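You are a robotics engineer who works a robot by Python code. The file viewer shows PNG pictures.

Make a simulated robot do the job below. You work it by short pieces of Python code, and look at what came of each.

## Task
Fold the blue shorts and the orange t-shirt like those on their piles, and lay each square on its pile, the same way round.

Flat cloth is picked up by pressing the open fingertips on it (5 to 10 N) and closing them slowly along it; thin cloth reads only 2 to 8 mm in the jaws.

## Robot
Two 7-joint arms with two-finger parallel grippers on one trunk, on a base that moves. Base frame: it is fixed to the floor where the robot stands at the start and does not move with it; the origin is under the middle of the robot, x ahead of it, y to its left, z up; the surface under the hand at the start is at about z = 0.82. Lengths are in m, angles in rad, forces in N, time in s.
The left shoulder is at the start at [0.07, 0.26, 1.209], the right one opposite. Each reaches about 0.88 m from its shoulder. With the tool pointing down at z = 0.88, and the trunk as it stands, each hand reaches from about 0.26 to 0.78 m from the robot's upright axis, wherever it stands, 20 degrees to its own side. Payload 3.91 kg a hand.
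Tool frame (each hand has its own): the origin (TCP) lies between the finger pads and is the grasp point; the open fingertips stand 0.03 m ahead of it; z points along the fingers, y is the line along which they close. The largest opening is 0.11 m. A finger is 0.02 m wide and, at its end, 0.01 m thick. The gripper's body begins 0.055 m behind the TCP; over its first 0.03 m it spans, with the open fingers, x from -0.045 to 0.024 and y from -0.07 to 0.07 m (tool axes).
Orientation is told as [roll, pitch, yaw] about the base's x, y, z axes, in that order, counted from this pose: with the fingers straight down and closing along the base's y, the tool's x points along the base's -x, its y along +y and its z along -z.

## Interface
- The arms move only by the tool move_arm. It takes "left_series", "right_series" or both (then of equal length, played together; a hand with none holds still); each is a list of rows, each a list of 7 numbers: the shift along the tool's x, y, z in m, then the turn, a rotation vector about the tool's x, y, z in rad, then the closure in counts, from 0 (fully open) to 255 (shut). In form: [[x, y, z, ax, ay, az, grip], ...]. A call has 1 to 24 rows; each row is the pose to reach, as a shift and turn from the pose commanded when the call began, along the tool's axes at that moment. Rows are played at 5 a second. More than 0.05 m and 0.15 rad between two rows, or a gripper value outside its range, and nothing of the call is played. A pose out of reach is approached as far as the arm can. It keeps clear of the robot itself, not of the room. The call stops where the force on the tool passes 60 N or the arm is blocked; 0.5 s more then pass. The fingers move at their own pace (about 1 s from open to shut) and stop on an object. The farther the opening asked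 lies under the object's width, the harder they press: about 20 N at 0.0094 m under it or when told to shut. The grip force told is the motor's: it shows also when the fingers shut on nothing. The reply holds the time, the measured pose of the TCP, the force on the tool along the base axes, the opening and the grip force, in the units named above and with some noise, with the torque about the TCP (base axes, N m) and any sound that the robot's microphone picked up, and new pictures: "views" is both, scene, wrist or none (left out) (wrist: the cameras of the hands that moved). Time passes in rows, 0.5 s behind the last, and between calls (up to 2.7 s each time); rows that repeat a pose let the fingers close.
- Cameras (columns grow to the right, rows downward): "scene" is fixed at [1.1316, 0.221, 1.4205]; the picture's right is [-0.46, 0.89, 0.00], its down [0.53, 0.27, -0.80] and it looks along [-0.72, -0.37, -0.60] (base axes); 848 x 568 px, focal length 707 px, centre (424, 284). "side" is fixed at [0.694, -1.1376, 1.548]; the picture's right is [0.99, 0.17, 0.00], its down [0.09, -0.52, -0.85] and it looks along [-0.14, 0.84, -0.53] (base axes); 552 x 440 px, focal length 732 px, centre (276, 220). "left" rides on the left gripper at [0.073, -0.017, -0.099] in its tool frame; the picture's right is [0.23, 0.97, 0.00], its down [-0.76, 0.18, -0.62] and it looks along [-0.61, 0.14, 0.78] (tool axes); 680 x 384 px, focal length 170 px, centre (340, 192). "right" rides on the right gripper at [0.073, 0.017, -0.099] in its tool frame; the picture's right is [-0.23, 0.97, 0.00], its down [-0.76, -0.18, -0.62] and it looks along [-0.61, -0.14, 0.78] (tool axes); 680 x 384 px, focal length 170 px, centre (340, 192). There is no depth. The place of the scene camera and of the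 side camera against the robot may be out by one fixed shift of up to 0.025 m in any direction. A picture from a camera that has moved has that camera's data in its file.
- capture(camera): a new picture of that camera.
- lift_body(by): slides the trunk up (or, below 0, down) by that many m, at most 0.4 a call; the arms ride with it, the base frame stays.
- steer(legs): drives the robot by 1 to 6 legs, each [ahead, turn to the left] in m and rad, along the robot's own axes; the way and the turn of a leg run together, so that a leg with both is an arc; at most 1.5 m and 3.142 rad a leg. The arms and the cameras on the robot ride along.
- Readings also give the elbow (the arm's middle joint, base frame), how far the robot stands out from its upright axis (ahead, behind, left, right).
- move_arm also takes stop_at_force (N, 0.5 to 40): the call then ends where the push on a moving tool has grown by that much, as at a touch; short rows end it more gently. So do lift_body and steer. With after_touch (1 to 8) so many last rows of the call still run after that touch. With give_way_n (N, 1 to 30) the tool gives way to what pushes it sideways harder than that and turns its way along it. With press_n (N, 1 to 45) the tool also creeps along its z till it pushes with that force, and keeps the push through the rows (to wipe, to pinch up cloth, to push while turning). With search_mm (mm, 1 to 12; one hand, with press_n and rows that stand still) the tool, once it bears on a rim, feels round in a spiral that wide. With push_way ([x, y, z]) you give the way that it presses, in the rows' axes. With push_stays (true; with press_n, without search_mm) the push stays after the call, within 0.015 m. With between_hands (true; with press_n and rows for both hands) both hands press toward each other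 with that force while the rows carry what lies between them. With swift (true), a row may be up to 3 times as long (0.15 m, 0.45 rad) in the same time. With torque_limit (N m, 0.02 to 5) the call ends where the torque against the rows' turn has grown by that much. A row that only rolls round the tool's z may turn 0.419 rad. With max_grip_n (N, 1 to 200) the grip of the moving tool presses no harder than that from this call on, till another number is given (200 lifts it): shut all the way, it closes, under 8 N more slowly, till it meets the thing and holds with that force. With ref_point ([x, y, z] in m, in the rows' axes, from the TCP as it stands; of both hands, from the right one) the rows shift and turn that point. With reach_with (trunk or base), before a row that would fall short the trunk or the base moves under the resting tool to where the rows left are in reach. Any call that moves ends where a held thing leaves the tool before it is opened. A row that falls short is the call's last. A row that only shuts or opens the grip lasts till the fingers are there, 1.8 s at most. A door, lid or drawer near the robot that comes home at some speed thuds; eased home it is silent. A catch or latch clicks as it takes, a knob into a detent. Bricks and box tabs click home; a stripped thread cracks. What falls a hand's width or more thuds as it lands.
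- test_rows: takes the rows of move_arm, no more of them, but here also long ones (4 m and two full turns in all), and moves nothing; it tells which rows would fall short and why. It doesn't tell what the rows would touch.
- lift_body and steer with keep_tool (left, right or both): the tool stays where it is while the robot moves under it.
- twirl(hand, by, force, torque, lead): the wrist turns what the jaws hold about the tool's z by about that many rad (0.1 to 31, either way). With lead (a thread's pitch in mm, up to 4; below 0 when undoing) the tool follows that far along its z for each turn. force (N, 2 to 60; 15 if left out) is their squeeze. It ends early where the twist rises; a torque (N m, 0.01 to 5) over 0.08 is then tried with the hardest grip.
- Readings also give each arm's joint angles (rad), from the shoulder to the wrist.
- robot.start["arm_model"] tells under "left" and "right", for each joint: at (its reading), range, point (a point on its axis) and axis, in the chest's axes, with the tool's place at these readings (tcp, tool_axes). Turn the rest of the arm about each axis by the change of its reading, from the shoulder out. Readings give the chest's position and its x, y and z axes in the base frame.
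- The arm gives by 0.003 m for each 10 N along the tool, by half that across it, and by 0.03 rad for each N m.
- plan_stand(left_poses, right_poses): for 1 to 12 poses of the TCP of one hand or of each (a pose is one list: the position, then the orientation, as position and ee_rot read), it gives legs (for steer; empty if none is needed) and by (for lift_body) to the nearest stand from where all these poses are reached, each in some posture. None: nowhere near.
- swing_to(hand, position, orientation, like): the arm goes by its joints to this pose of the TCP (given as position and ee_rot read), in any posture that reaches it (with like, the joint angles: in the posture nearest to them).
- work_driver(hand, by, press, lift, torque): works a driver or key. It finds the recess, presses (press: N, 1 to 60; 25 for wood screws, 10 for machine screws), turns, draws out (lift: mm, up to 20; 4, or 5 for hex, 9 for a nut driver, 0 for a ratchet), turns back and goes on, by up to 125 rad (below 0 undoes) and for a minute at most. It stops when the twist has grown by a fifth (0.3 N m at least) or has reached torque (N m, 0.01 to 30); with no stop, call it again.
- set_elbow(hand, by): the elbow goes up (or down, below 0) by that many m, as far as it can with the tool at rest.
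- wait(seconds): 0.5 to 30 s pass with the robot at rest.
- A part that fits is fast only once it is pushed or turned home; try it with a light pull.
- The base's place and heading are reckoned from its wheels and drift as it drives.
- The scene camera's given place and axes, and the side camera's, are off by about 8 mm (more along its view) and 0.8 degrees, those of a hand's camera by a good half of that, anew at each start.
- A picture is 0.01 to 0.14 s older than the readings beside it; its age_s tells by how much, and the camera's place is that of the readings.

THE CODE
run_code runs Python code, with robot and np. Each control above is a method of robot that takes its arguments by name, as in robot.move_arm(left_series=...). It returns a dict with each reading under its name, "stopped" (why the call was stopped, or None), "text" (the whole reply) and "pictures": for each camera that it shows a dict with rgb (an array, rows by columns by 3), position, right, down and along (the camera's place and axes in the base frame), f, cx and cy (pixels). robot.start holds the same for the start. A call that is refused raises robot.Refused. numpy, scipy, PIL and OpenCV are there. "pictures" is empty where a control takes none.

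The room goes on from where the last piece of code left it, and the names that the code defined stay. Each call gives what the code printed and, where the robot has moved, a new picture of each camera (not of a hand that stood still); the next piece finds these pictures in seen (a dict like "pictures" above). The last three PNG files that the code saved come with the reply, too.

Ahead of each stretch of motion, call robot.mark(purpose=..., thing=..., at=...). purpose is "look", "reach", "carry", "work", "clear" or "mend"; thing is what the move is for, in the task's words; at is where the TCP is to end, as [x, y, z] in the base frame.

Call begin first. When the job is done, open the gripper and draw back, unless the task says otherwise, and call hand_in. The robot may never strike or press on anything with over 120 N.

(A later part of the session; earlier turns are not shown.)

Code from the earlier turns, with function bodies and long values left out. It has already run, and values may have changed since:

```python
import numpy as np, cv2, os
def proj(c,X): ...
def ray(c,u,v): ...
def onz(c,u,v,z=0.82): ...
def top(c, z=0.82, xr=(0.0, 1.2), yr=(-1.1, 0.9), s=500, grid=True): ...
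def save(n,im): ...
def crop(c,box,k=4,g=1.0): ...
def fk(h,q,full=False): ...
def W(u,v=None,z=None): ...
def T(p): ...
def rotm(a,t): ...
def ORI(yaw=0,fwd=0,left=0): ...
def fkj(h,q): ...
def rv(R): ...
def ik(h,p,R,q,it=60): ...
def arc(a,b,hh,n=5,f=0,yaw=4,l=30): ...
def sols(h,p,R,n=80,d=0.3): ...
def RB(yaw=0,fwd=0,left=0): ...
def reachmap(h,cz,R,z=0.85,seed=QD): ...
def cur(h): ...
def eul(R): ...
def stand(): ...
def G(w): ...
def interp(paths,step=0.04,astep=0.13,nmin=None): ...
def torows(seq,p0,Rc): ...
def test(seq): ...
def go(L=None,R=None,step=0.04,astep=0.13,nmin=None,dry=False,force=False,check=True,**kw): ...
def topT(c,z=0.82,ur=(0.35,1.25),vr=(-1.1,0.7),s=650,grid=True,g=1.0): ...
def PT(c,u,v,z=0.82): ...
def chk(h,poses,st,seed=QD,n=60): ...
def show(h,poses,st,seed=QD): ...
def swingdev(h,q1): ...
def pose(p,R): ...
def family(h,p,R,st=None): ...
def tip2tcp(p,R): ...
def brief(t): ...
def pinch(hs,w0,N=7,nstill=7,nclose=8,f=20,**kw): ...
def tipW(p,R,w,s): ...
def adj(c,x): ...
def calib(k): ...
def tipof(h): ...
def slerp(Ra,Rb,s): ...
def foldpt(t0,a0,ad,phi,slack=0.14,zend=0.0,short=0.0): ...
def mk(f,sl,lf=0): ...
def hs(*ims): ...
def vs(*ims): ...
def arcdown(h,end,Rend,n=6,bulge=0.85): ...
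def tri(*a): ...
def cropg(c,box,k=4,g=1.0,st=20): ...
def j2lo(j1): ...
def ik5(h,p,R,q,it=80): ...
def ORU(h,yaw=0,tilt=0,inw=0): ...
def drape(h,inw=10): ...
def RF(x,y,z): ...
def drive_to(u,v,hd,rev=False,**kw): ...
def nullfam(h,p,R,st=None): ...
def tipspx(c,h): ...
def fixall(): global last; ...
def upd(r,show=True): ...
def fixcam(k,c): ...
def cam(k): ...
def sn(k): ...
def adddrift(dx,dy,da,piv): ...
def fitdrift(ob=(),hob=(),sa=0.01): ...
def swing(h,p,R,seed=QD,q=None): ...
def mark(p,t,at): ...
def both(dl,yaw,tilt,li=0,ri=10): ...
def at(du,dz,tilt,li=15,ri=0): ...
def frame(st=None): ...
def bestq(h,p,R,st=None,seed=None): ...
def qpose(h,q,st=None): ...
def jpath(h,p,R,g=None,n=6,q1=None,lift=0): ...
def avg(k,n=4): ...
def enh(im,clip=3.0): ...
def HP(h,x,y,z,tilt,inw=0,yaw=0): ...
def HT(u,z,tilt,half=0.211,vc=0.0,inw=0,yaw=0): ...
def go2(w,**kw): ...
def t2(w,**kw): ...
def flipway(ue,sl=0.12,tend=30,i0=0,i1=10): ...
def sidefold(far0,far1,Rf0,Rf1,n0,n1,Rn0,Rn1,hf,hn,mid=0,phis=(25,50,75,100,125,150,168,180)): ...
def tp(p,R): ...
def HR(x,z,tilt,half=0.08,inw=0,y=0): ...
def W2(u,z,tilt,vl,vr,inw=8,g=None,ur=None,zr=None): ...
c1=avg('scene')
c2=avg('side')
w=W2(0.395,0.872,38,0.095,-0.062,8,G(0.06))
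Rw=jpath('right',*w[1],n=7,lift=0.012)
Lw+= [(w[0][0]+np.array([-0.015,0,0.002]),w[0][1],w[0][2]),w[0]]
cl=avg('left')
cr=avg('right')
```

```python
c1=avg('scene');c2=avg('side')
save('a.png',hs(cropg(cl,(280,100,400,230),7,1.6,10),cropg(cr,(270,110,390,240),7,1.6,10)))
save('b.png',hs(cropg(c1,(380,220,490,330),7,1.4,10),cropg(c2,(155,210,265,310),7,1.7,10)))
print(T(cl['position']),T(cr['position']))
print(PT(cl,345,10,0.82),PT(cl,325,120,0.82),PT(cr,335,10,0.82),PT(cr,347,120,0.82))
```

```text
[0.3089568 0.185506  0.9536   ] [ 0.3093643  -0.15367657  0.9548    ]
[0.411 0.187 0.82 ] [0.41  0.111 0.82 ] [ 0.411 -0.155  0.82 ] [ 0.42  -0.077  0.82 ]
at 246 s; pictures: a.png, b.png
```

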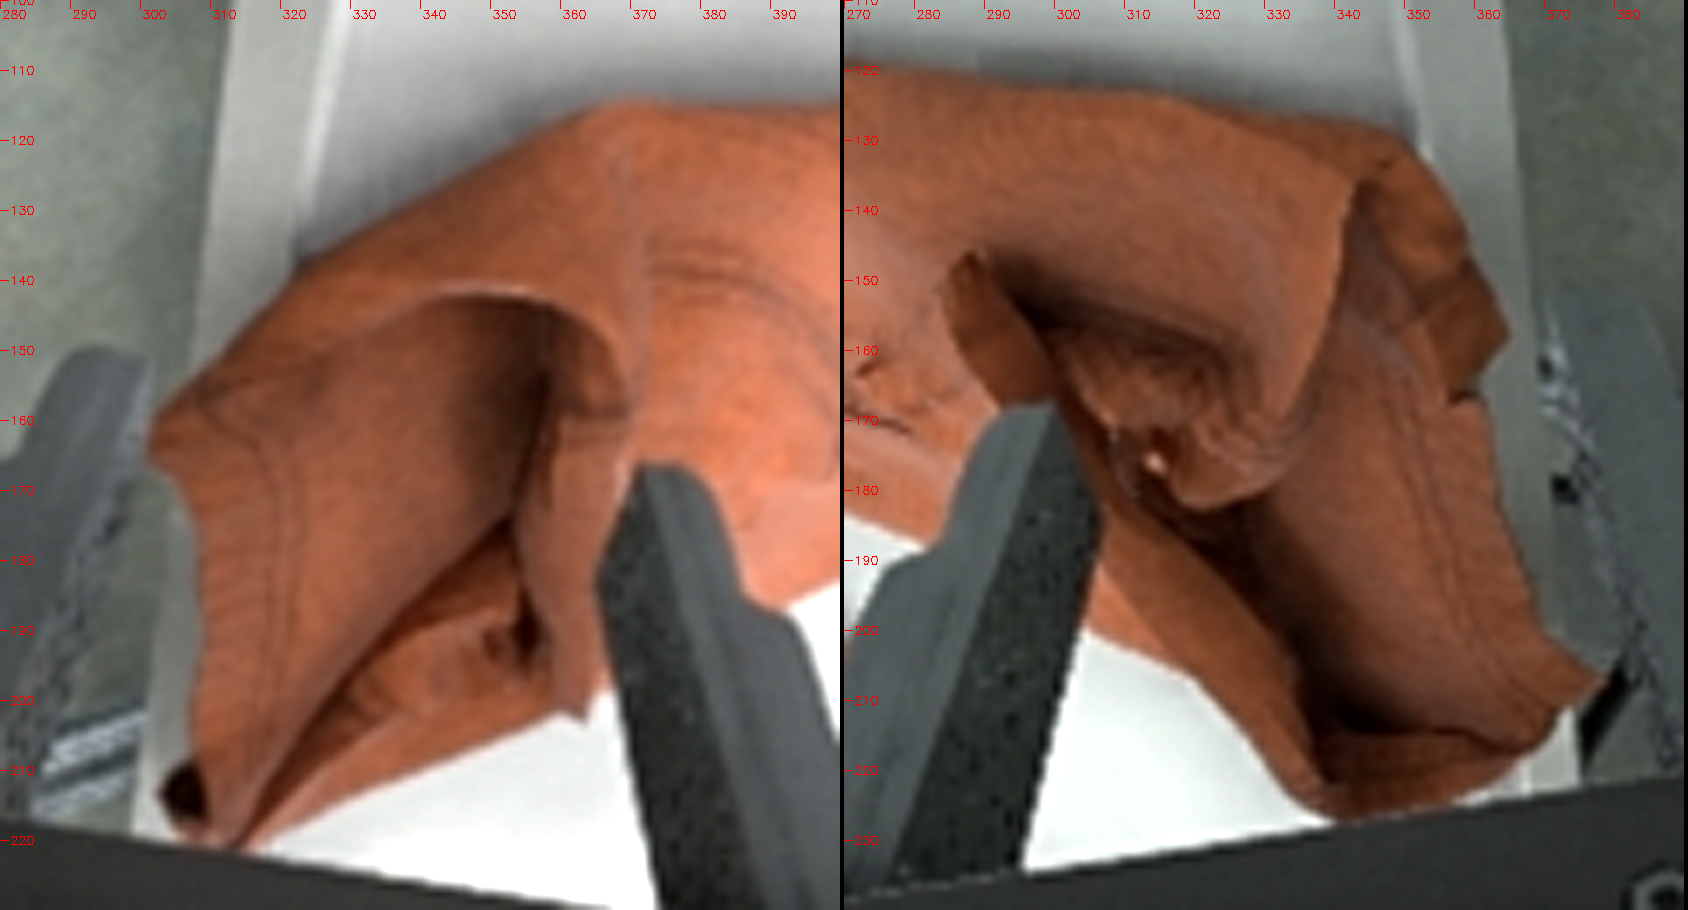

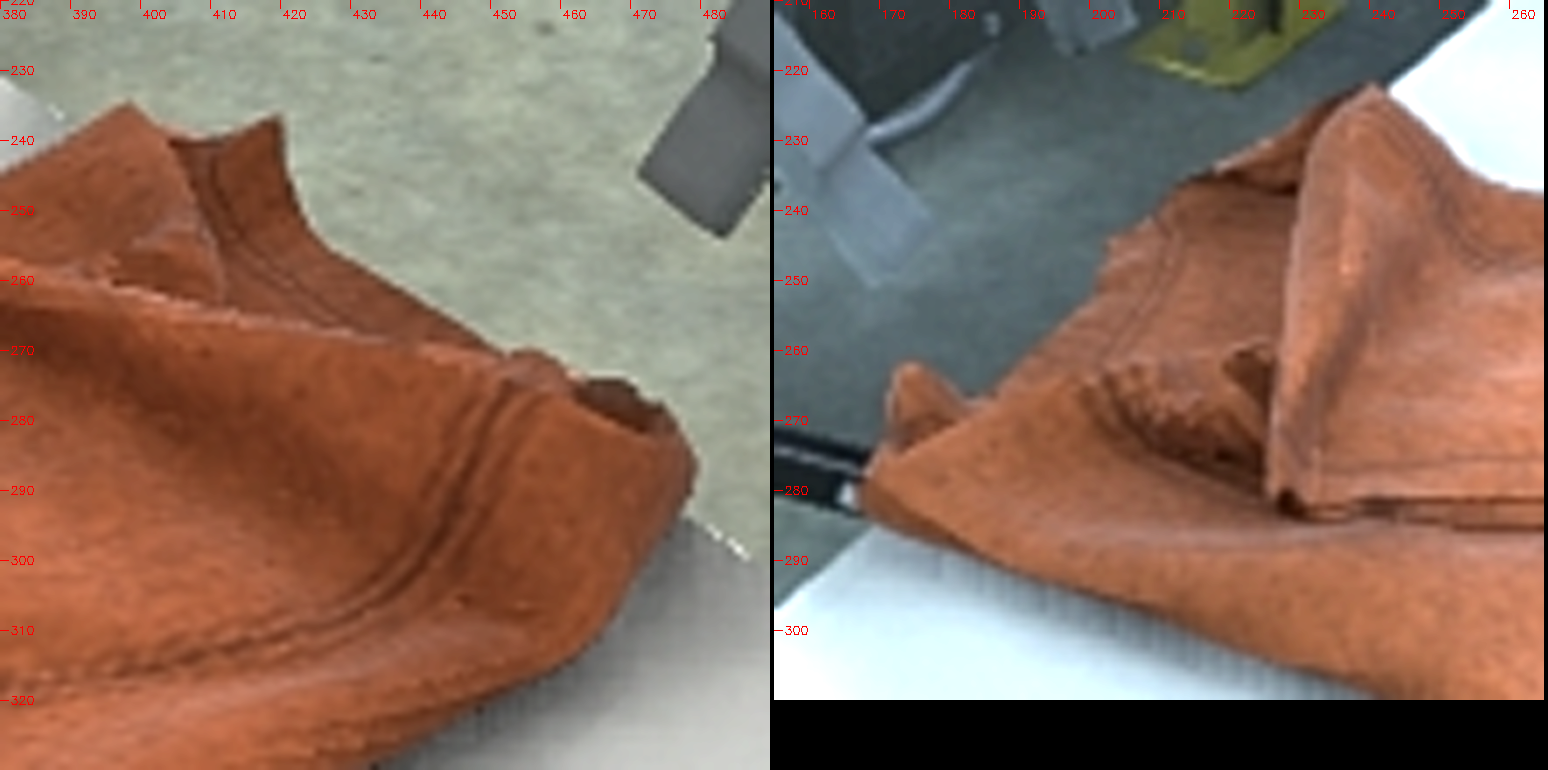

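```python
print('edge',PT(cl,327.5,102,0.82),PT(cl,322.5,136,0.82),PT(cr,349,112,0.82),PT(cr,352.5,129,0.82),PT(cr,367,222,0.82))
print('L neck',tri((cl,301,163),(cr,379,208),(c2,202.5,244.5)))
print('R neck',tri((c1,419.5,236.5),(c2,174,262),(cr,365,158)))
print('R corner',tri((c1,398.5,234.5),(cr,344,136)),tri((c1,398.5,234.5),(c2,171,276)))
print('L flap top',tri((cl,362,159),(cr,338,222),(c1,454,274)), tri((c1,454,274),(c2,238,224)))
print('L collar seam',tri((cl,309,157),(cr,369,216),(c2,212,237)))
print('sleeve tip',tri((cl,363,202),(c2,228,282)),tri((cr,287,147),(c2,228,282)))
# shoulder edge curve of the left loop, by rays
def rayat(c,px,py,us):
    o,d=ray(c,px,py);o=T(o);d=T(d);return [np.round(o+d*(z-o[2])/d[2],3).tolist() for z in us]
for p in ((320,152),(330,147),(340,142.5),(350,141.5),(360,144),(366,150)): print(p,rayat(cl,*p,(0.83,0.845,0.86)))
for p in ((474,279),(479,286),(468,274.5),(470,282),(462,279)): print(p,rayat(c1,*p,(0.83,0.845,0.86)))
for p in ((348,131),(355,140),(359,147),(343,137),(340,150),(337,165)): print(p,rayat(cr,*p,(0.825,0.835,0.845)))
```

```text
edge [0.409 0.128 0.82 ] [0.41  0.093 0.82 ] [ 0.415 -0.085  0.82 ] [ 0.415 -0.067  0.82 ] [0.42  0.119 0.82 ]
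L neck (array([0.391, 0.058, 0.817]), np.float64(0.0034))
R neck (array([ 0.398, -0.041,  0.835]), np.float64(0.0047))
R corner (array([ 0.416, -0.068,  0.835]), np.float64(0.0007)) (array([ 0.416, -0.068,  0.835]), np.float64(0.0003))
L flap top (array([0.447, 0.079, 0.858]), np.float64(0.0041)) (array([0.452, 0.082, 0.862]), np.float64(0.0012))
L collar seam (array([0.4  , 0.072, 0.827]), np.float64(0.0068))
sleeve tip (array([ 0.512, -0.047,  0.845]), np.float64(0.0004)) (array([ 0.512, -0.045,  0.845]), np.float64(0.0016))
(320, 152) [[0.403, 0.081, 0.83], [0.391, 0.094, 0.845], [0.38, 0.106, 0.86]]
(330, 147) [[0.415, 0.085, 0.83], [0.402, 0.097, 0.845], [0.389, 0.109, 0.86]]
(340, 142.5) [[0.428, 0.088, 0.83], [0.413, 0.1, 0.845], [0.399, 0.112, 0.86]]
(350, 141.5) [[0.443, 0.087, 0.83], [0.427, 0.099, 0.845], [0.41, 0.111, 0.86]]
(360, 144) [[0.462, 0.08, 0.83], [0.443, 0.093, 0.845], [0.425, 0.106, 0.86]]
(366, 150) [[0.479, 0.068, 0.83], [0.458, 0.082, 0.845], [0.437, 0.096, 0.86]]
(474, 279) [[0.41, 0.079, 0.83], [0.425, 0.093, 0.845], [0.44, 0.106, 0.86]]
(479, 286) [[0.417, 0.095, 0.83], [0.431, 0.108, 0.845], [0.446, 0.12, 0.86]]
(468, 274.5) [[0.409, 0.067, 0.83], [0.424, 0.08, 0.845], [0.439, 0.094, 0.86]]
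(470, 282) [[0.419, 0.08, 0.83], [0.434, 0.093, 0.845], [0.448, 0.107, 0.86]]
(462, 279) [[0.422, 0.068, 0.83], [0.437, 0.082, 0.845], [0.451, 0.095, 0.86]]
(348, 131) [[0.417, -0.068, 0.825], [0.409, -0.074, 0.835], [0.401, -0.081, 0.845]]
(355, 140) [[0.41, -0.058, 0.825], [0.402, -0.065, 0.835], [0.395, -0.073, 0.845]]
(359, 147) [[0.406, -0.05, 0.825], [0.399, -0.058, 0.835], [0.391, -0.066, 0.845]]
(343, 137) [[0.426, -0.059, 0.825], [0.417, -0.067, 0.835], [0.408, -0.074, 0.845]]
(340, 150) [[0.435, -0.04, 0.825], [0.426, -0.049, 0.835], [0.416, -0.058, 0.845]]
(337, 165) [[0.448, -0.013, 0.825], [0.438, -0.024, 0.835], [0.427, -0.035, 0.845]]
at 246 s; pictures: none, as the robot has not moved
```

```python
vl,vr=0.083,-0.058
g=G(0.07)
app=[W2(0.412,0.865,24,vl,vr,6,g,ur=0.413),W2(0.424,0.8275,22,vl,vr,6,g,ur=0.427)]
lift=[W2(0.432,0.86,22,vl,vr,6),W2(0.465,0.93,18,vl,vr,6),W2(0.515,0.98,10,vl,vr,6)]
D=0.245
for tl in (0,-10,-20):
    down=[W2(0.80-D,0.93,tl/2+3,vl,vr,6),W2(0.825-D,0.87,tl,vl,vr,6),W2(0.83-D,0.845,tl,vl,vr,6),W2(0.875-D,0.845,tl,vl,vr,6),W2(0.87-D,0.90,0,vl,vr,6)]
    print(tl,t2(app+lift+down,step=0.05,astep=0.15) if len(interp({'left':[x[0] for x in app+lift+down]},0.05,0.15)['left'])<=24 else 'long')
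```

```text
0 left : row 12, 13, 14, 15 (row 12: the arm would meet the robot's body; short by 0.03 m and 0.017 rad | right : row 12, 13, 14, 15 (row 12: the arm would meet the robot's body; short by 0.031 m and 0.017 rad
-10 left : row 12, 13, 14 (row 12: the arm would meet the robot's body; short by 0.02 m and 0.035 rad | right : row 12, 13, 14 (row 12: the arm would meet the robot's body; short by 0.02 m and 0.035 rad
-20 left : row 8, 9, 10, 11, 12, 13, 14 (row 8: the arm would meet the robot's body; short by 0.012 m and 0.017 rad | right : row 9, 10, 11, 12, 13, 14 (row 9: the arm would meet the robot's body; short by 0.022 m and 0.087 rad
at 246 s; pictures: scene, side
```

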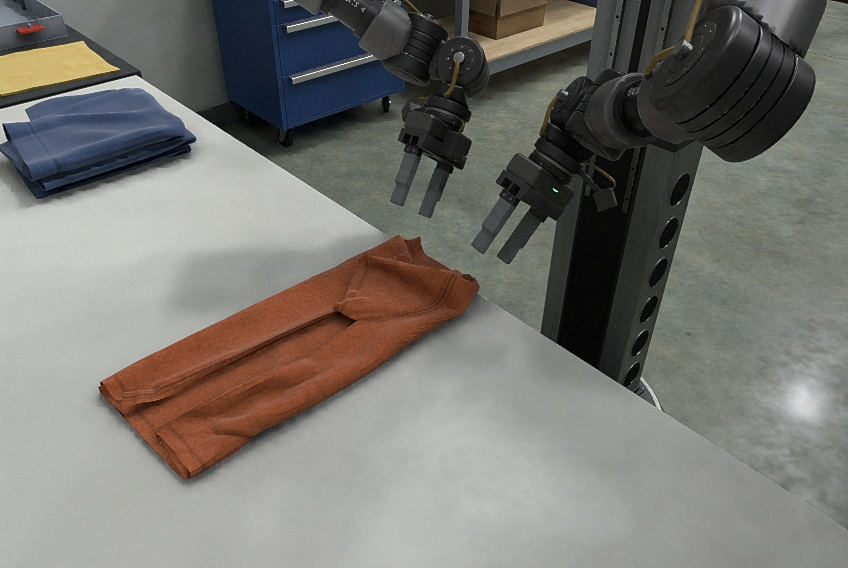

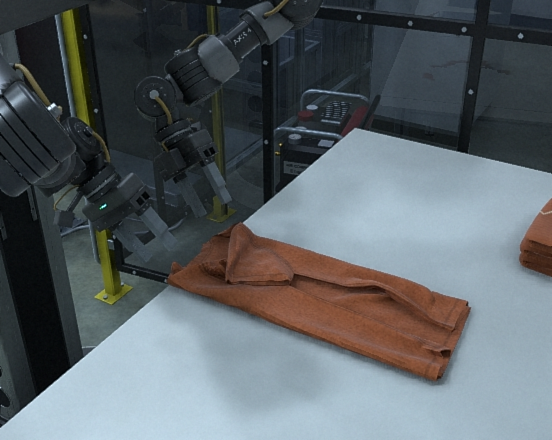

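```python
def tq(w,**kw):
    t=test(interp({'left':[x[0] for x in w],'right':[x[1] for x in w]},0.06,0.2)); return brief(t)
for D in (0.245,0.30):
  for inw in (6,14,22):
    for tl in (5,-5,-15):
        lift=[W2(0.432,0.86,22,vl,vr,6),W2(0.465,0.93,20,vl,vr,(6+inw)/2),W2(0.505,0.98,18,vl,vr,inw)]
        down=[W2(0.81-D,0.92,tl/2+8,vl,vr,inw),W2(0.83-D,0.845,tl,vl,vr,inw),W2(0.875-D,0.845,tl+5,vl,vr,inw),W2(0.87-D,0.89,12,vl,vr,inw)]
        print(D,inw,tl,tq(app+lift+down))
```

```text
0.245 6 5 left : row 12, 13, 14 (row 12: the arm would meet the robot's body; short by 0.039 m and 0.052 rad | right : row 11, 12, 13 (row 11: the arm would meet the robot's body; short by 0.009 m and 0.017 rad
0.245 6 -5 left : row 12, 13, 14, 15 (row 12: the arm would meet the robot's body; short by 0.04 m and 0.087 rad | right : row 12, 13, 14, 15 (row 12: the arm would meet the robot's body; short by 0.038 m and 0.087 rad
0.245 6 -15 left : row 12, 13, 14, 15 (row 12: the arm would meet the robot's body; short by 0.03 m and 0.105 rad | right : row 12, 13, 14, 15 (row 12: the arm would meet the robot's body; short by 0.03 m and 0.105 rad
0.245 14 5 left : row 11, 12, 13, 14 (row 11: the arm would meet the robot's body; short by 0.039 m and 0.052 rad | right : row 11, 12, 13, 14 (row 11: the arm would meet the robot's body; short by 0.039 m and 0.052 rad
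0.245 14 -5 left : row 11, 12, 13, 14, 15 (row 11: the arm would meet the robot's body; short by 0.028 m and 0.07 rad | right : row 11, 12, 13, 14, 15 (row 11: the arm would meet the robot's body; short by 0.03 m and 0.07 rad
0.245 14 -15 left : row 11, 12, 13, 14, 15 (row 11: the arm would meet the robot's body; short by 0.019 m and 0.07 rad | right : row 11, 12, 13, 14, 15 (row 11: the arm would meet the robot's body; short by 0.009 m and 0.035 rad
0.245 22 5 left : row 10, 11, 12, 13, 14 (row 10: the arm would meet the robot's body; short by 0.043 m and 0.07 rad | right : row 10, 11, 12, 13, 14 (row 10: the arm would meet the robot's body; short by 0.041 m and 0.07 rad
0.245 22 -5 left : row 10, 11, 12, 13, 14, 15 (row 10: the arm would meet the robot's body; short by 0.044 m and 0.105 rad | right : row 10, 11, 12, 13, 14, 15 (row 10: the arm would meet the robot's body; short by 0.03 m and 0.07 rad
0.245 22 -15 left : row 11, 12, 13, 14, 15 (row 11: the arm would meet the robot's body; short by 0.04 m and 0.14 rad | right : row 11, 12, 13, 14, 15 (row 11: the arm would meet the robot's body; short by 0.03 m and 0.105 rad
0.3 6 5 left : row 11, 12 (row 11: the arm would meet the robot's body; short by 0.01 m and 0.017 rad | right : row 12 (row 12: the arm would meet the robot's body; short by 0.041 m and 0.087 rad
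0.3 6 -5 left : row 12, 13, 14 (row 12: the arm would meet the robot's body; short by 0.01 m and 0.017 rad | right : row 12, 13, 14 (row 12: the arm would meet the robot's body; short by 0.01 m and 0.017 rad
0.3 6 -15 left : row 12, 13, 14 (row 12: the arm would meet the robot's body; short by 0.01 m and 0.035 rad | right : row 12, 13, 14 (row 12: the arm would meet the robot's body; short by 0.01 m and 0.035 rad
0.3 14 5 left : row 11, 12, 13 (row 11: the arm would meet the robot's body; short by 0.039 m and 0.052 rad | right : row 11, 12, 13 (row 11: the arm would meet the robot's body; short by 0.039 m and 0.052 rad
0.3 14 -5 left : row 12, 13, 14, 15 (row 12: the arm would meet the robot's body; short by 0.04 m and 0.087 rad | right : row 12, 13, 14, 15 (row 12: the arm would meet the robot's body; short by 0.038 m and 0.087 rad
0.3 14 -15 left : row 12, 13, 14, 15 (row 12: the arm would meet the robot's body; short by 0.029 m and 0.105 rad | right : row 12, 13, 14, 15 (row 12: the arm would meet the robot's body; short by 0.02 m and 0.07 rad
0.3 22 5 left : row 10, 11, 12, 13 (row 10: the arm would meet the robot's body; short by 0.039 m and 0.052 rad | right : row 10, 11, 12, 13 (row 10: the arm would meet the robot's body; short by 0.037 m and 0.052 rad
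0.3 22 -5 left : row 11, 12, 13, 14, 15 (row 11: the arm would meet the robot's body; short by 0.04 m and 0.087 rad | right : row 11, 12, 13, 14, 15 (row 11: the arm would meet the robot's body; short by 0.028 m and 0.07 rad
0.3 22 -15 left : row 11, 12, 13, 14, 15 (row 11: the arm would meet the robot's body; short by 0.019 m and 0.07 rad | right : row 11, 12, 13, 14, 15 (row 11: the arm would meet the robot's body; short by 0.02 m and 0.07 rad
at 246 s; pictures: scene, side
```

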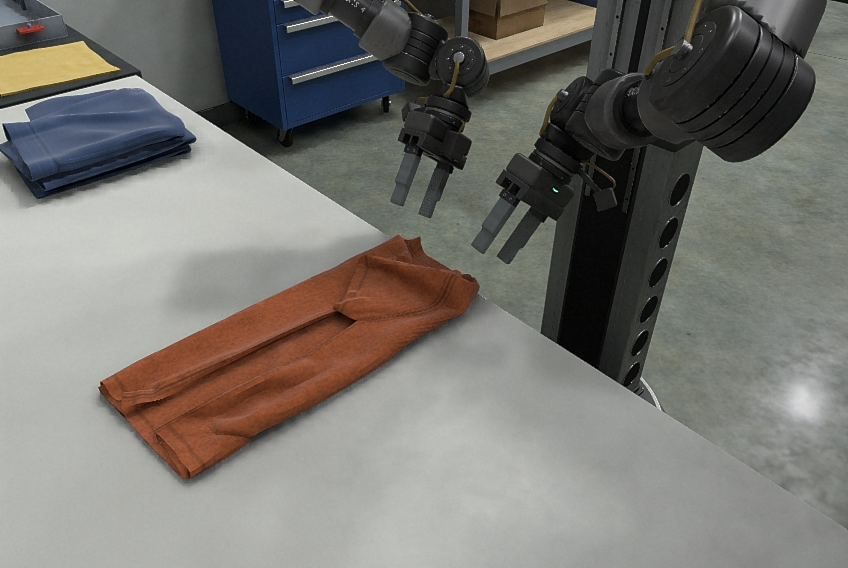

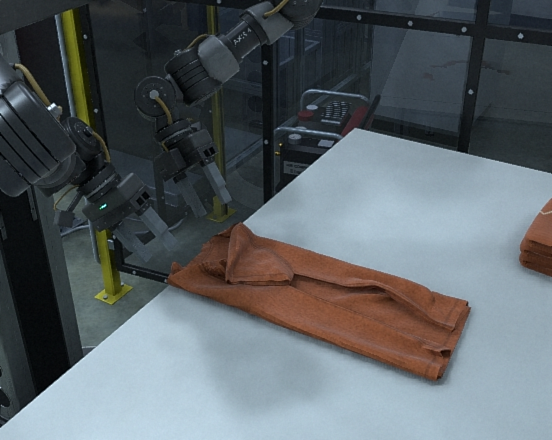

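```python
for cz in (1.39,1.32,1.26):
  for x in (0.53,0.58):
    for tl,inw in ((5,0),(-10,0),(-10,6)):
        st=(0.83-x,0.0125,0,cz);w=W2(0.83,0.845,tl,vl,vr,inw)
        q,er=bestq('left',w[0][0],w[0][1],st=st)
        print(cz,x,tl,inw,np.round(q,2),'%.3f'%er,'j2lo %.2f'%j2lo(q[0]))
```

```text
1.39 0.53 5 0 [ 0.52 -0.1  -0.27  1.12 -1.22 -1.55 -0.06] 0.000 j2lo -0.22
1.39 0.53 -10 0 [ 0.56 -0.24 -0.43  0.95  0.72 -1.75 -1.81] 0.000 j2lo -0.25
1.39 0.53 -10 6 [ 0.57 -0.27 -0.32  0.91  0.96 -1.72 -2.1 ] 0.000 j2lo -0.26
1.39 0.58 5 0 [ 0.56 -0.12 -0.31  1.03 -0.62 -1.51 -0.62] 0.000 j2lo -0.25
1.39 0.58 -10 0 [ 0.72 -0.22 -0.16  0.69 -0.25 -1.6  -1.04] 0.000 j2lo -0.36
1.39 0.58 -10 6 [ 0.7  -0.21 -0.03  0.72 -0.4  -1.59 -0.99] 0.000 j2lo -0.34
1.32 0.53 5 0 [ 0.44 -0.08 -0.6   1.5   0.47 -1.86 -1.44] 0.000 j2lo -0.16
1.32 0.53 -10 0 [ 0.54 -0.18 -0.41  1.25  0.34 -1.99 -1.46] 0.000 j2lo -0.23
1.32 0.53 -10 6 [ 0.52 -0.19 -0.35  1.28  0.46 -1.99 -1.6 ] 0.000 j2lo -0.22
1.32 0.58 5 0 [ 0.54 -0.15 -0.5   1.28  0.47 -1.77 -1.52] 0.000 j2lo -0.23
1.32 0.58 -10 0 [ 0.69 -0.23 -0.33  0.96  0.36 -1.87 -1.53] 0.000 j2lo -0.34
1.32 0.58 -10 6 [ 0.85 -0.33 -0.28  0.62  1.25 -1.75 -2.39] 0.000 j2lo -0.38
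1.26 0.53 5 0 [ 0.44 -0.14 -0.42  1.64  0.05 -2.   -1.17] 0.004 j2lo -0.16
1.26 0.53 -10 0 [ 0.52 -0.23 -0.27  1.38  0.   -2.   -1.23] 0.036 j2lo -0.22
1.26 0.53 -10 6 [ 0.5  -0.26 -0.16  1.43  0.01 -2.   -1.29] 0.032 j2lo -0.20
1.26 0.58 5 0 [ 0.57 -0.15 -0.43  1.43  0.22 -1.93 -1.32] 0.000 j2lo -0.25
1.26 0.58 -10 0 [ 0.7  -0.25 -0.2   1.12  0.   -2.   -1.26] 0.010 j2lo -0.35
1.26 0.58 -10 6 [ 0.67 -0.27 -0.1   1.17  0.01 -2.   -1.31] 0.008 j2lo -0.33
at 246 s; pictures: none, as the robot has not moved
```

```python
def tq(w,full=False,st=0.06,a=0.2):
    t=test(interp({'left':[x[0] for x in w],'right':[x[1] for x in w]},st,a)); return t['text'] if full else brief(t)
for D,inw,tl in ((0.27,0,5),(0.27,-6,0),(0.27,0,15),(0.30,0,0),(0.30,-5,-8)):
    lift=[W2(0.432,0.86,22,vl,vr,6),W2(0.465,0.93,20,vl,vr,(6+inw)/2),W2(0.505,0.98,18,vl,vr,inw)]
    down=[W2(0.81-D,0.92,tl/2+8,vl,vr,inw),W2(0.83-D,0.845,tl,vl,vr,inw),W2(0.87-D,0.845,tl+5,vl,vr,inw)]
    print(D,inw,tl,tq(app+lift+down,True))
```

```text
0.27 0 5 every row is in reach
0.27 -6 0 every row is in reach
0.27 0 15 every row is in reach
0.3 0 0 every row is in reach
0.3 -5 -8 every row is in reach
at 246 s; pictures: scene, side
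```

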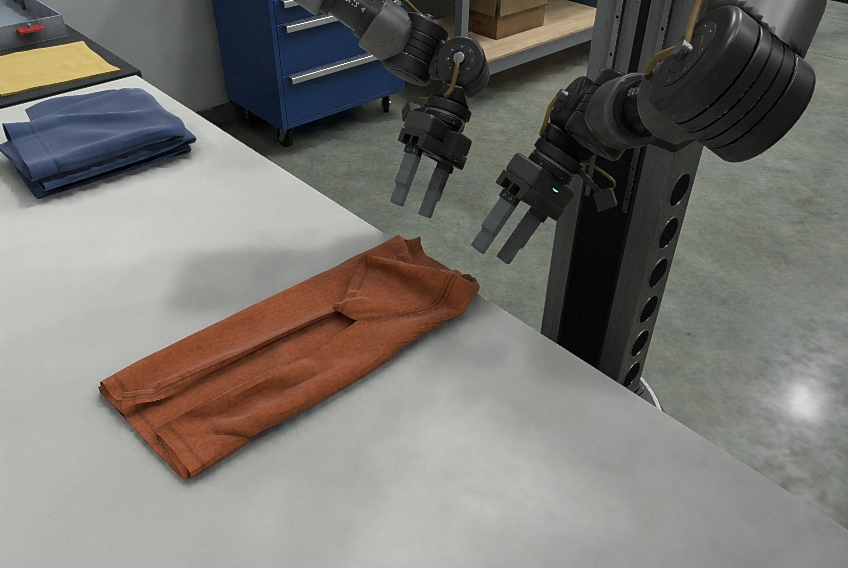

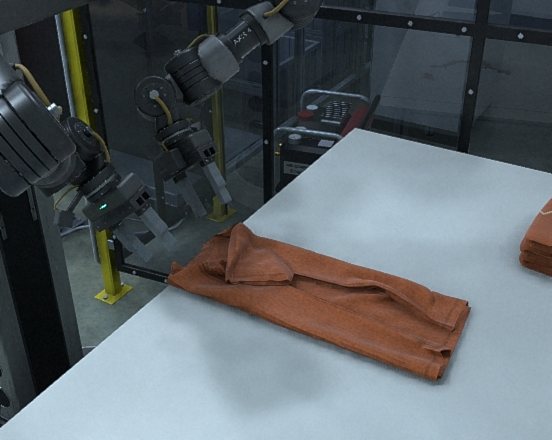

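```python
app=[W2(0.414,0.866,24,vl,vr,2,g,ur=0.415),W2(0.424,0.8275,22,vl,vr,0,g,ur=0.427)]
lift=[W2(0.432,0.86,22,vl,vr,0),W2(0.465,0.93,20,vl,vr,0),W2(0.505,0.98,18,vl,vr,0)]
print(tq(app+lift))
mark('reach','orange t-shirt',app[-1][0][0])
r=go2(app,step=[0.03,0.014])
cl=avg('left');cr=avg('right');c1=avg('scene');c2=avg('side')
save('a.png',hs(cropg(cl,(270,90,410,220),6,1.6,10),cropg(cr,(270,90,410,220),6,1.6,10)))
save('b.png',hs(cropg(c1,(370,200,510,330),6,1.4,10),cropg(c2,(140,190,280,310),6,1.7,10)))
```

```text
ok
t=247.5 stop=None
 left uvz=[0.413 0.082 0.855] w=0.0702 gf=0.1 F=[-0.4  0.1  0.3] q=[ 0.24  0.3  -1.12  1.83  0.06 -1.5  -0.49] el=[0.2  0.36 1.03]
 right uvz=[ 0.416 -0.058  0.855] w=0.0705 gf=0.0 F=[ 0.  -0.4  0. ] q=[ 0.24  0.29 -1.19  1.82  0.38 -1.49 -0.74] el=[ 0.2  -0.33  1.03]
at 247 s; pictures: scene, right, left, side, a.png, b.png
```

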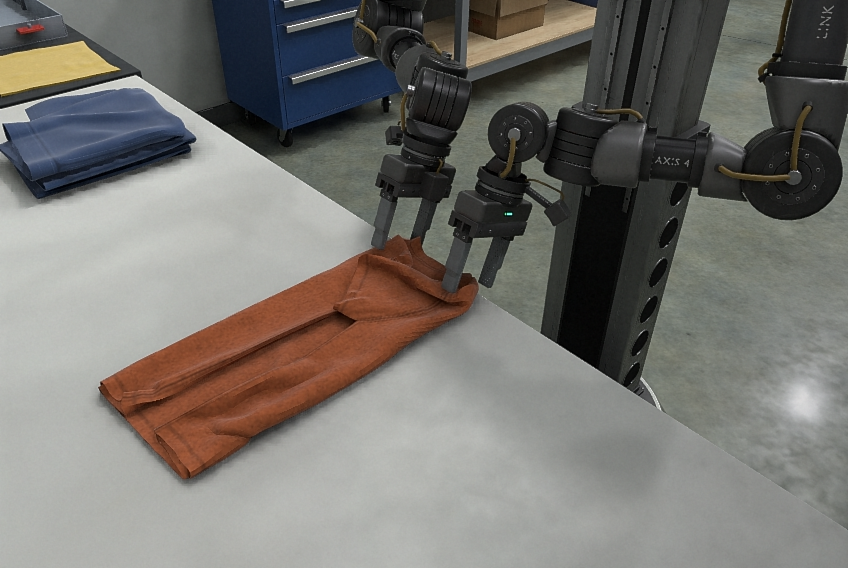

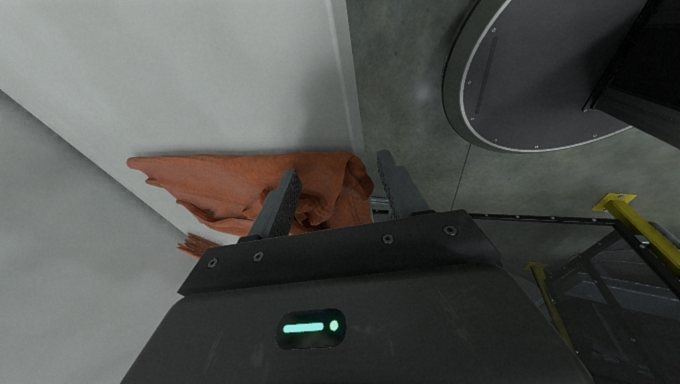

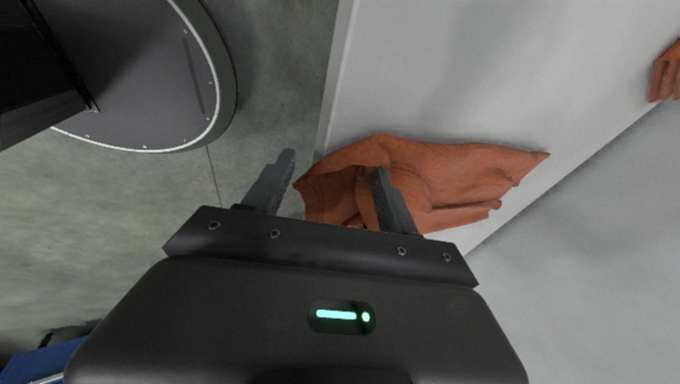

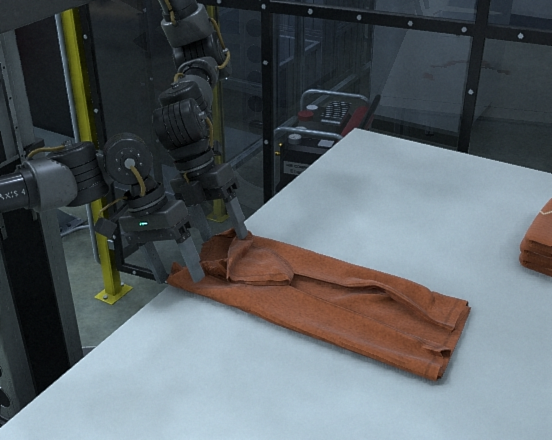

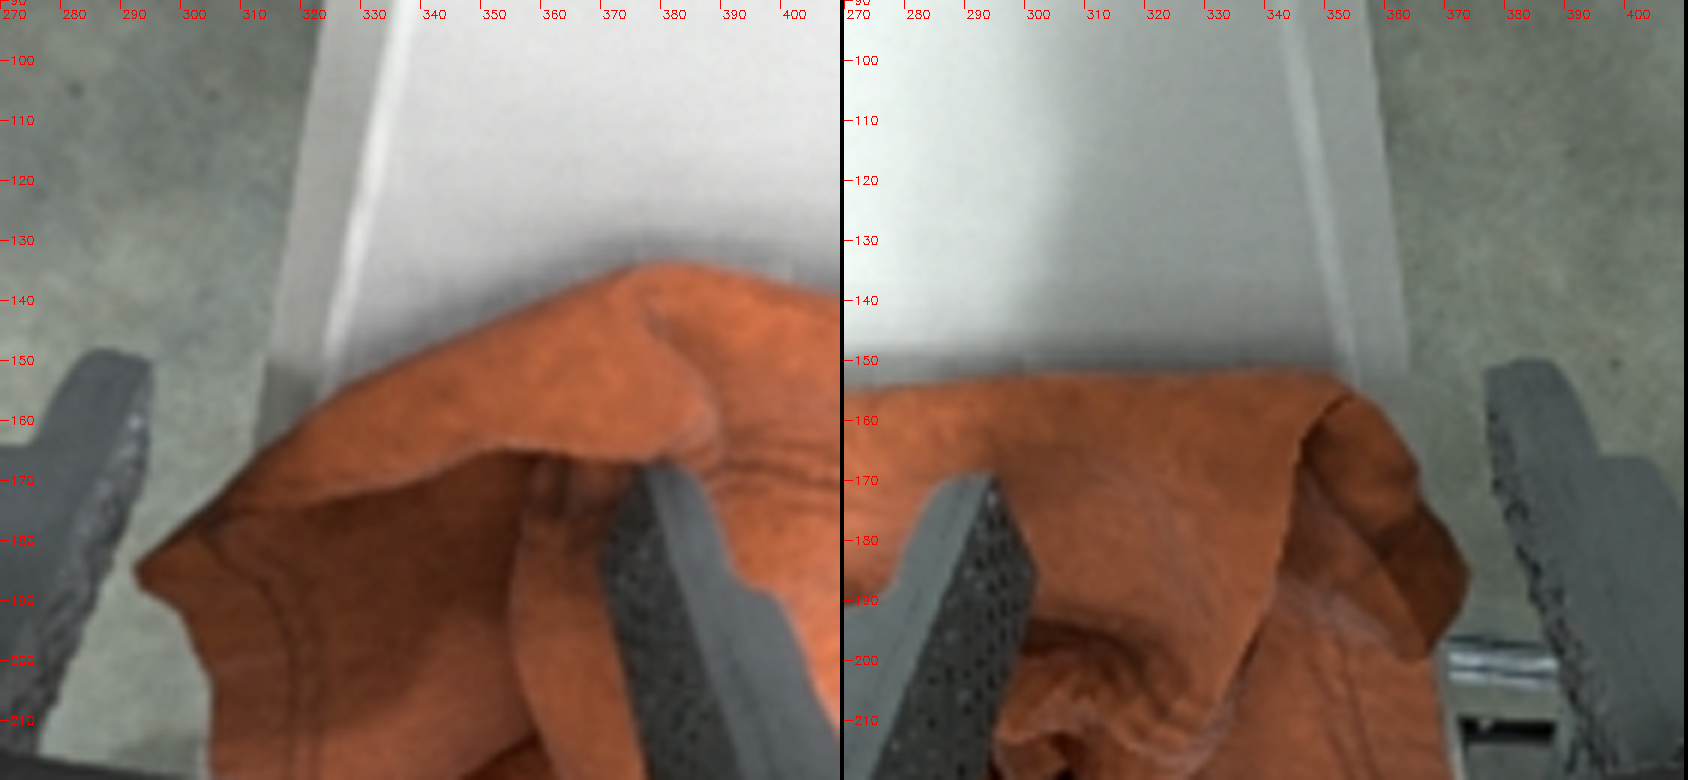

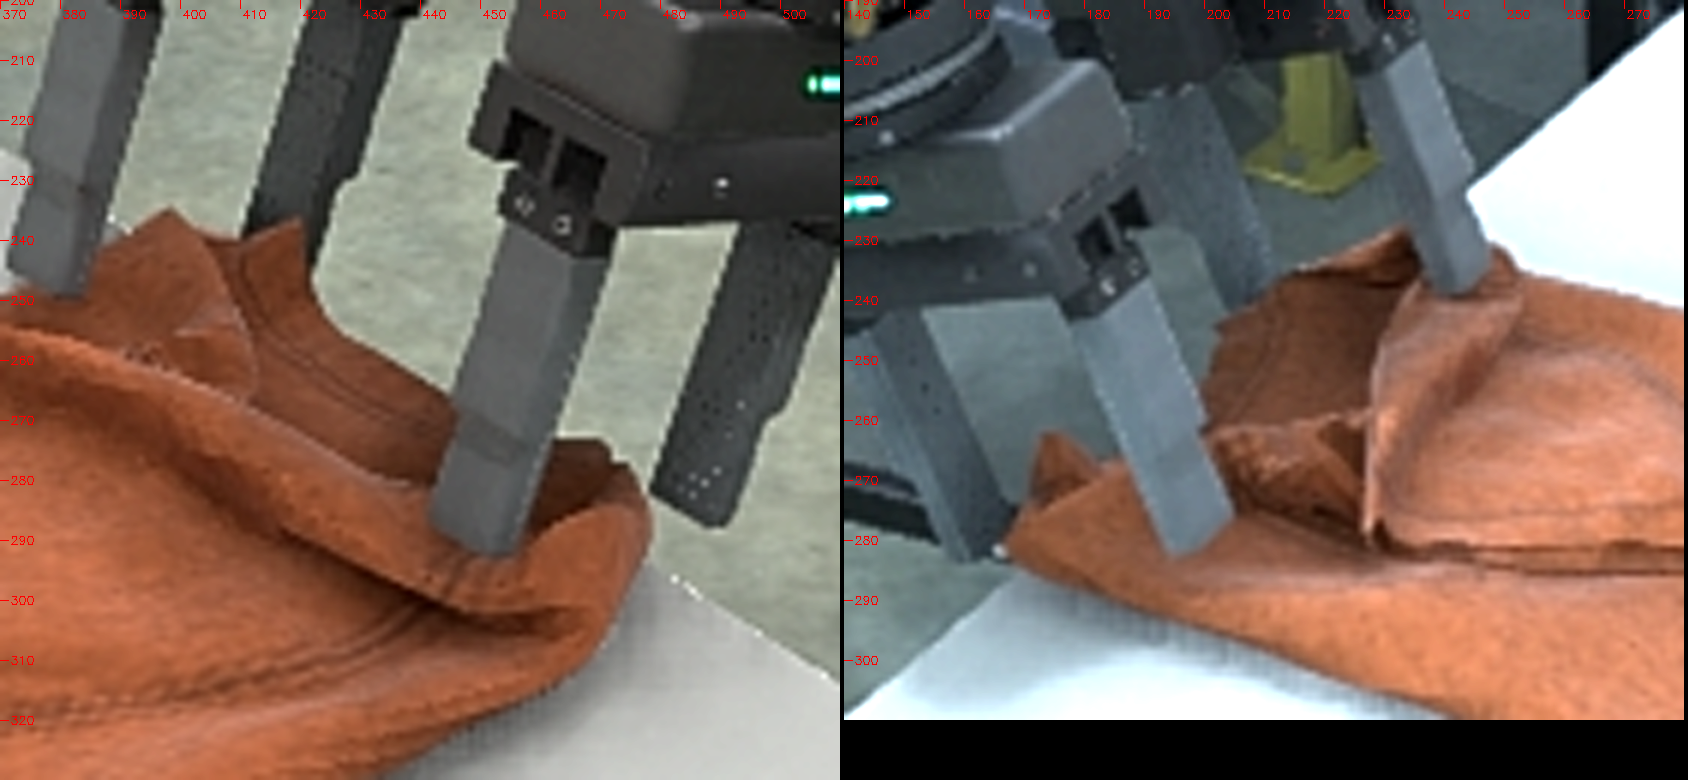

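```python
print('edge',PT(cl,334,100,0.819),PT(cl,324.5,150,0.819),PT(cr,345.5,100,0.819),PT(cr,354,150,0.819))
mark('work','orange t-shirt',app[-1][0][0])
r=go2([W2(0.4235,0.8272,21,vl,vr,0,G(0.03),ur=0.4265),W2(0.423,0.8268,19,vl,vr,0,255,ur=0.426),W2(0.423,0.8268,19,vl,vr,0,255,ur=0.426)],nmin=[4,4,2])
cl=avg('left');cr=avg('right');c1=avg('scene');c2=avg('side')
save('a.png',hs(cropg(cl,(270,90,410,220),6,1.6,10),cropg(cr,(270,90,410,220),6,1.6,10)))
save('b.png',hs(cropg(c1,(370,200,510,330),6,1.4,10),cropg(c2,(140,190,280,310),6,1.7,10)))
```

```text
edge [0.41  0.132 0.819] [0.41  0.094 0.819] [ 0.414 -0.108  0.819] [ 0.415 -0.07   0.819]
t=249.5 stop=None
 left uvz=[0.413 0.084 0.856] w=0.0036 gf=16.9 F=[ 0.1 -0.3  2.7] q=[ 0.17  0.26 -0.98  1.83  0.02 -1.52 -0.59] el=[0.18 0.34 1.02]
 right uvz=[ 0.417 -0.058  0.857] w=0.0048 gf=13.3 F=[ 0.6 -0.4  2.6] q=[ 0.19  0.25 -1.08  1.82  0.34 -1.53 -0.81] el=[ 0.19 -0.32  1.02]
  left_mean force: [0.08, -0.25, 2.84]
  right_mean force: [0.4, -0.54, 2.61]
at 250 s; pictures: scene, right, left, side, a.png, b.png
```

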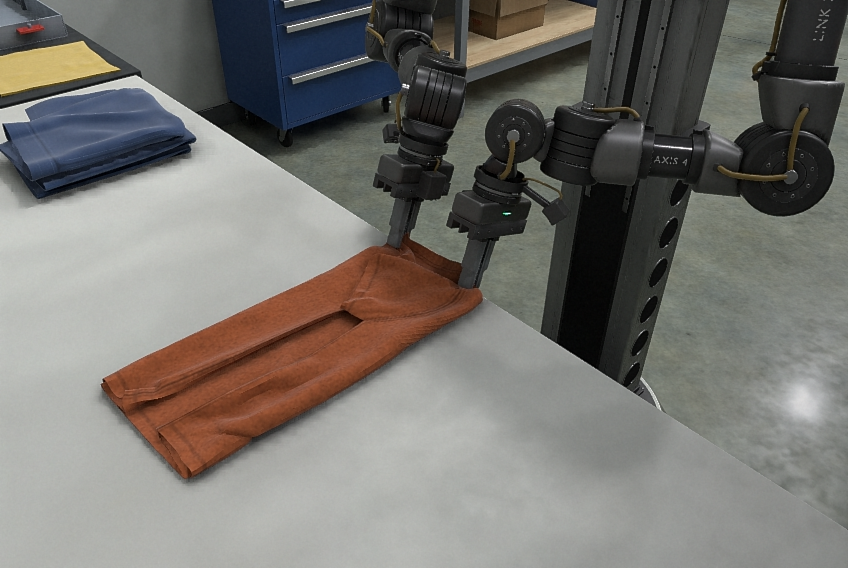

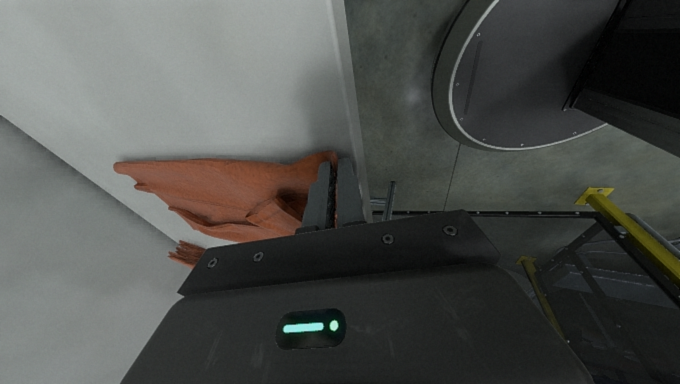

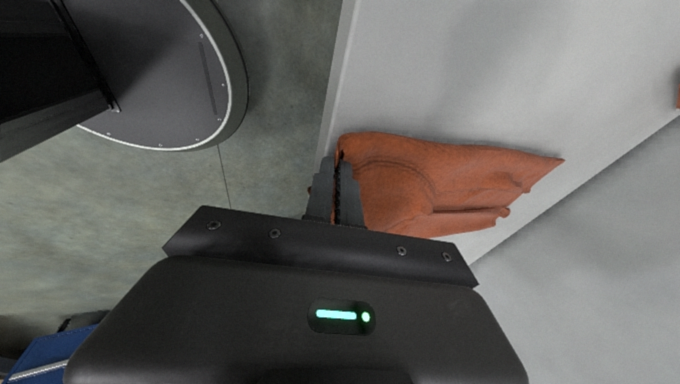

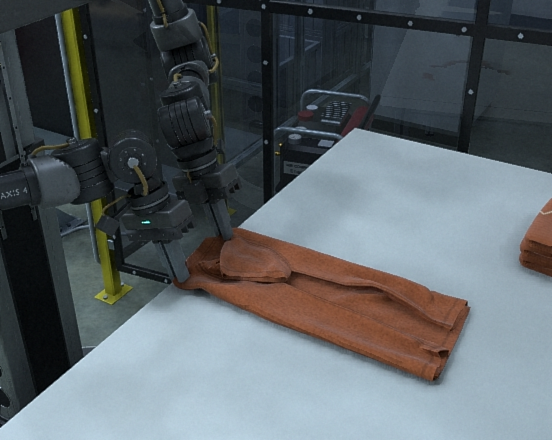

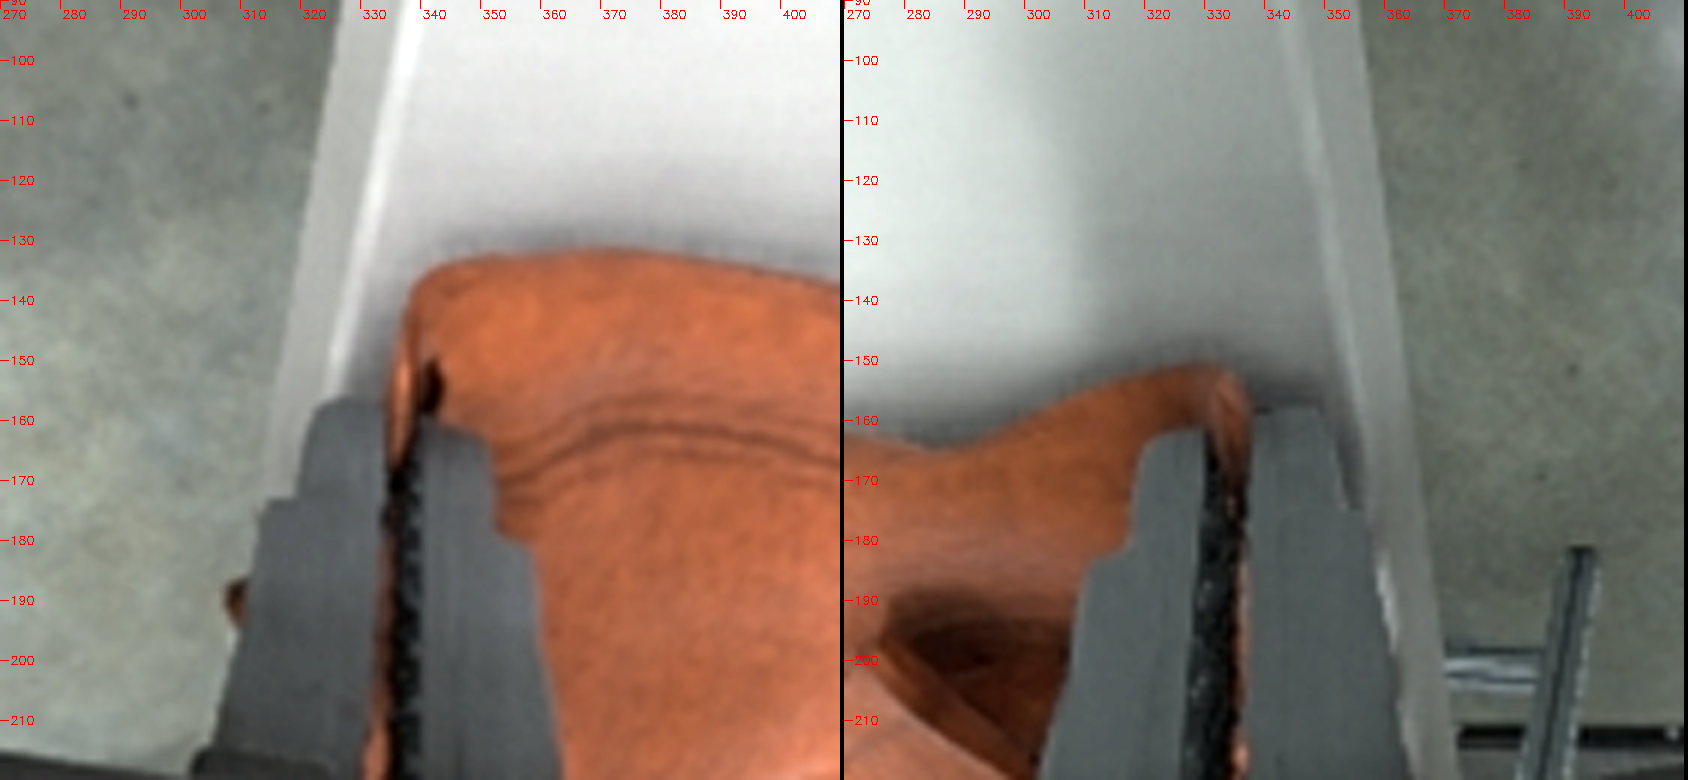

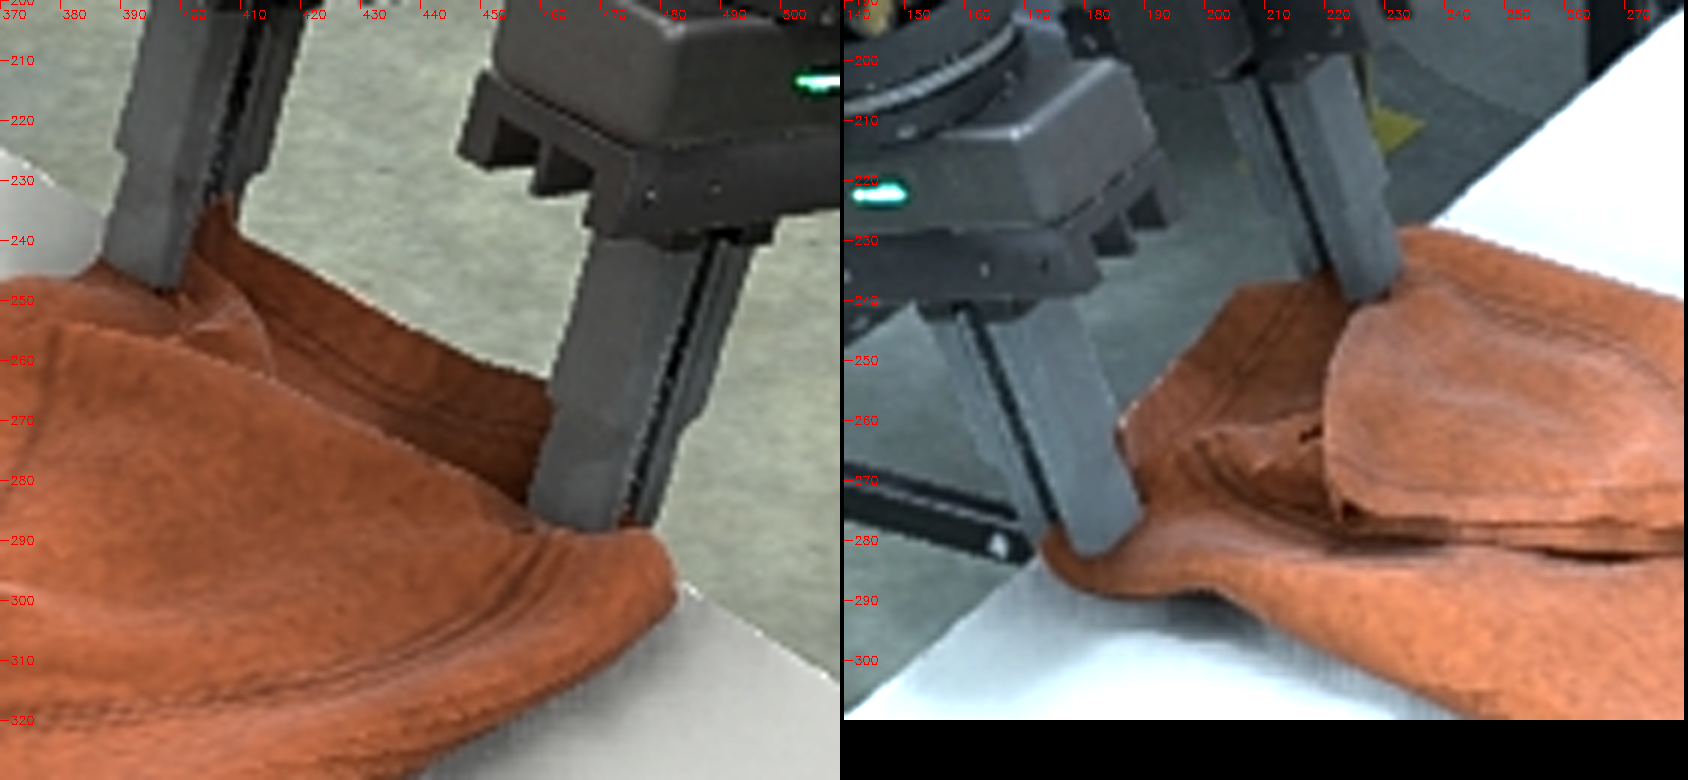

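```python
lift=[W2(0.432,0.86,19,vl,vr,0,255,ur=0.434),W2(0.470,0.93,19,vl,vr,0,255),W2(0.535,0.99,20,vl,vr,0,255)]
print(tq(lift))
mark('work','orange t-shirt',lift[-1][0][0])
r=go2(lift,step=[0.018,0.027,0.03])
c1=avg('scene');c2=avg('side')
save('a.png',hs(cropg(c1,(80,100,520,500),2,1.3),cropg(c2,(150,100,490,400),2,1.6)))
```

```text
ok
t=251.7 stop=None
 left uvz=[0.524 0.082 1.018] w=0.0033 gf=16.6 F=[-0.2 -0.2 -0.1] q=[ 0.36  0.02 -0.65  1.92  0.06 -1.92 -0.98] el=[0.26 0.26 1.04]
 right uvz=[ 0.526 -0.058  1.016] w=0.0036 gf=20.0 F=[ 0.   0.  -0.4] q=[ 0.41  0.07 -0.76  1.91  0.29 -1.92 -1.09] el=[ 0.27 -0.25  1.05]
at 252 s; pictures: scene, right, left, side, a.png
```

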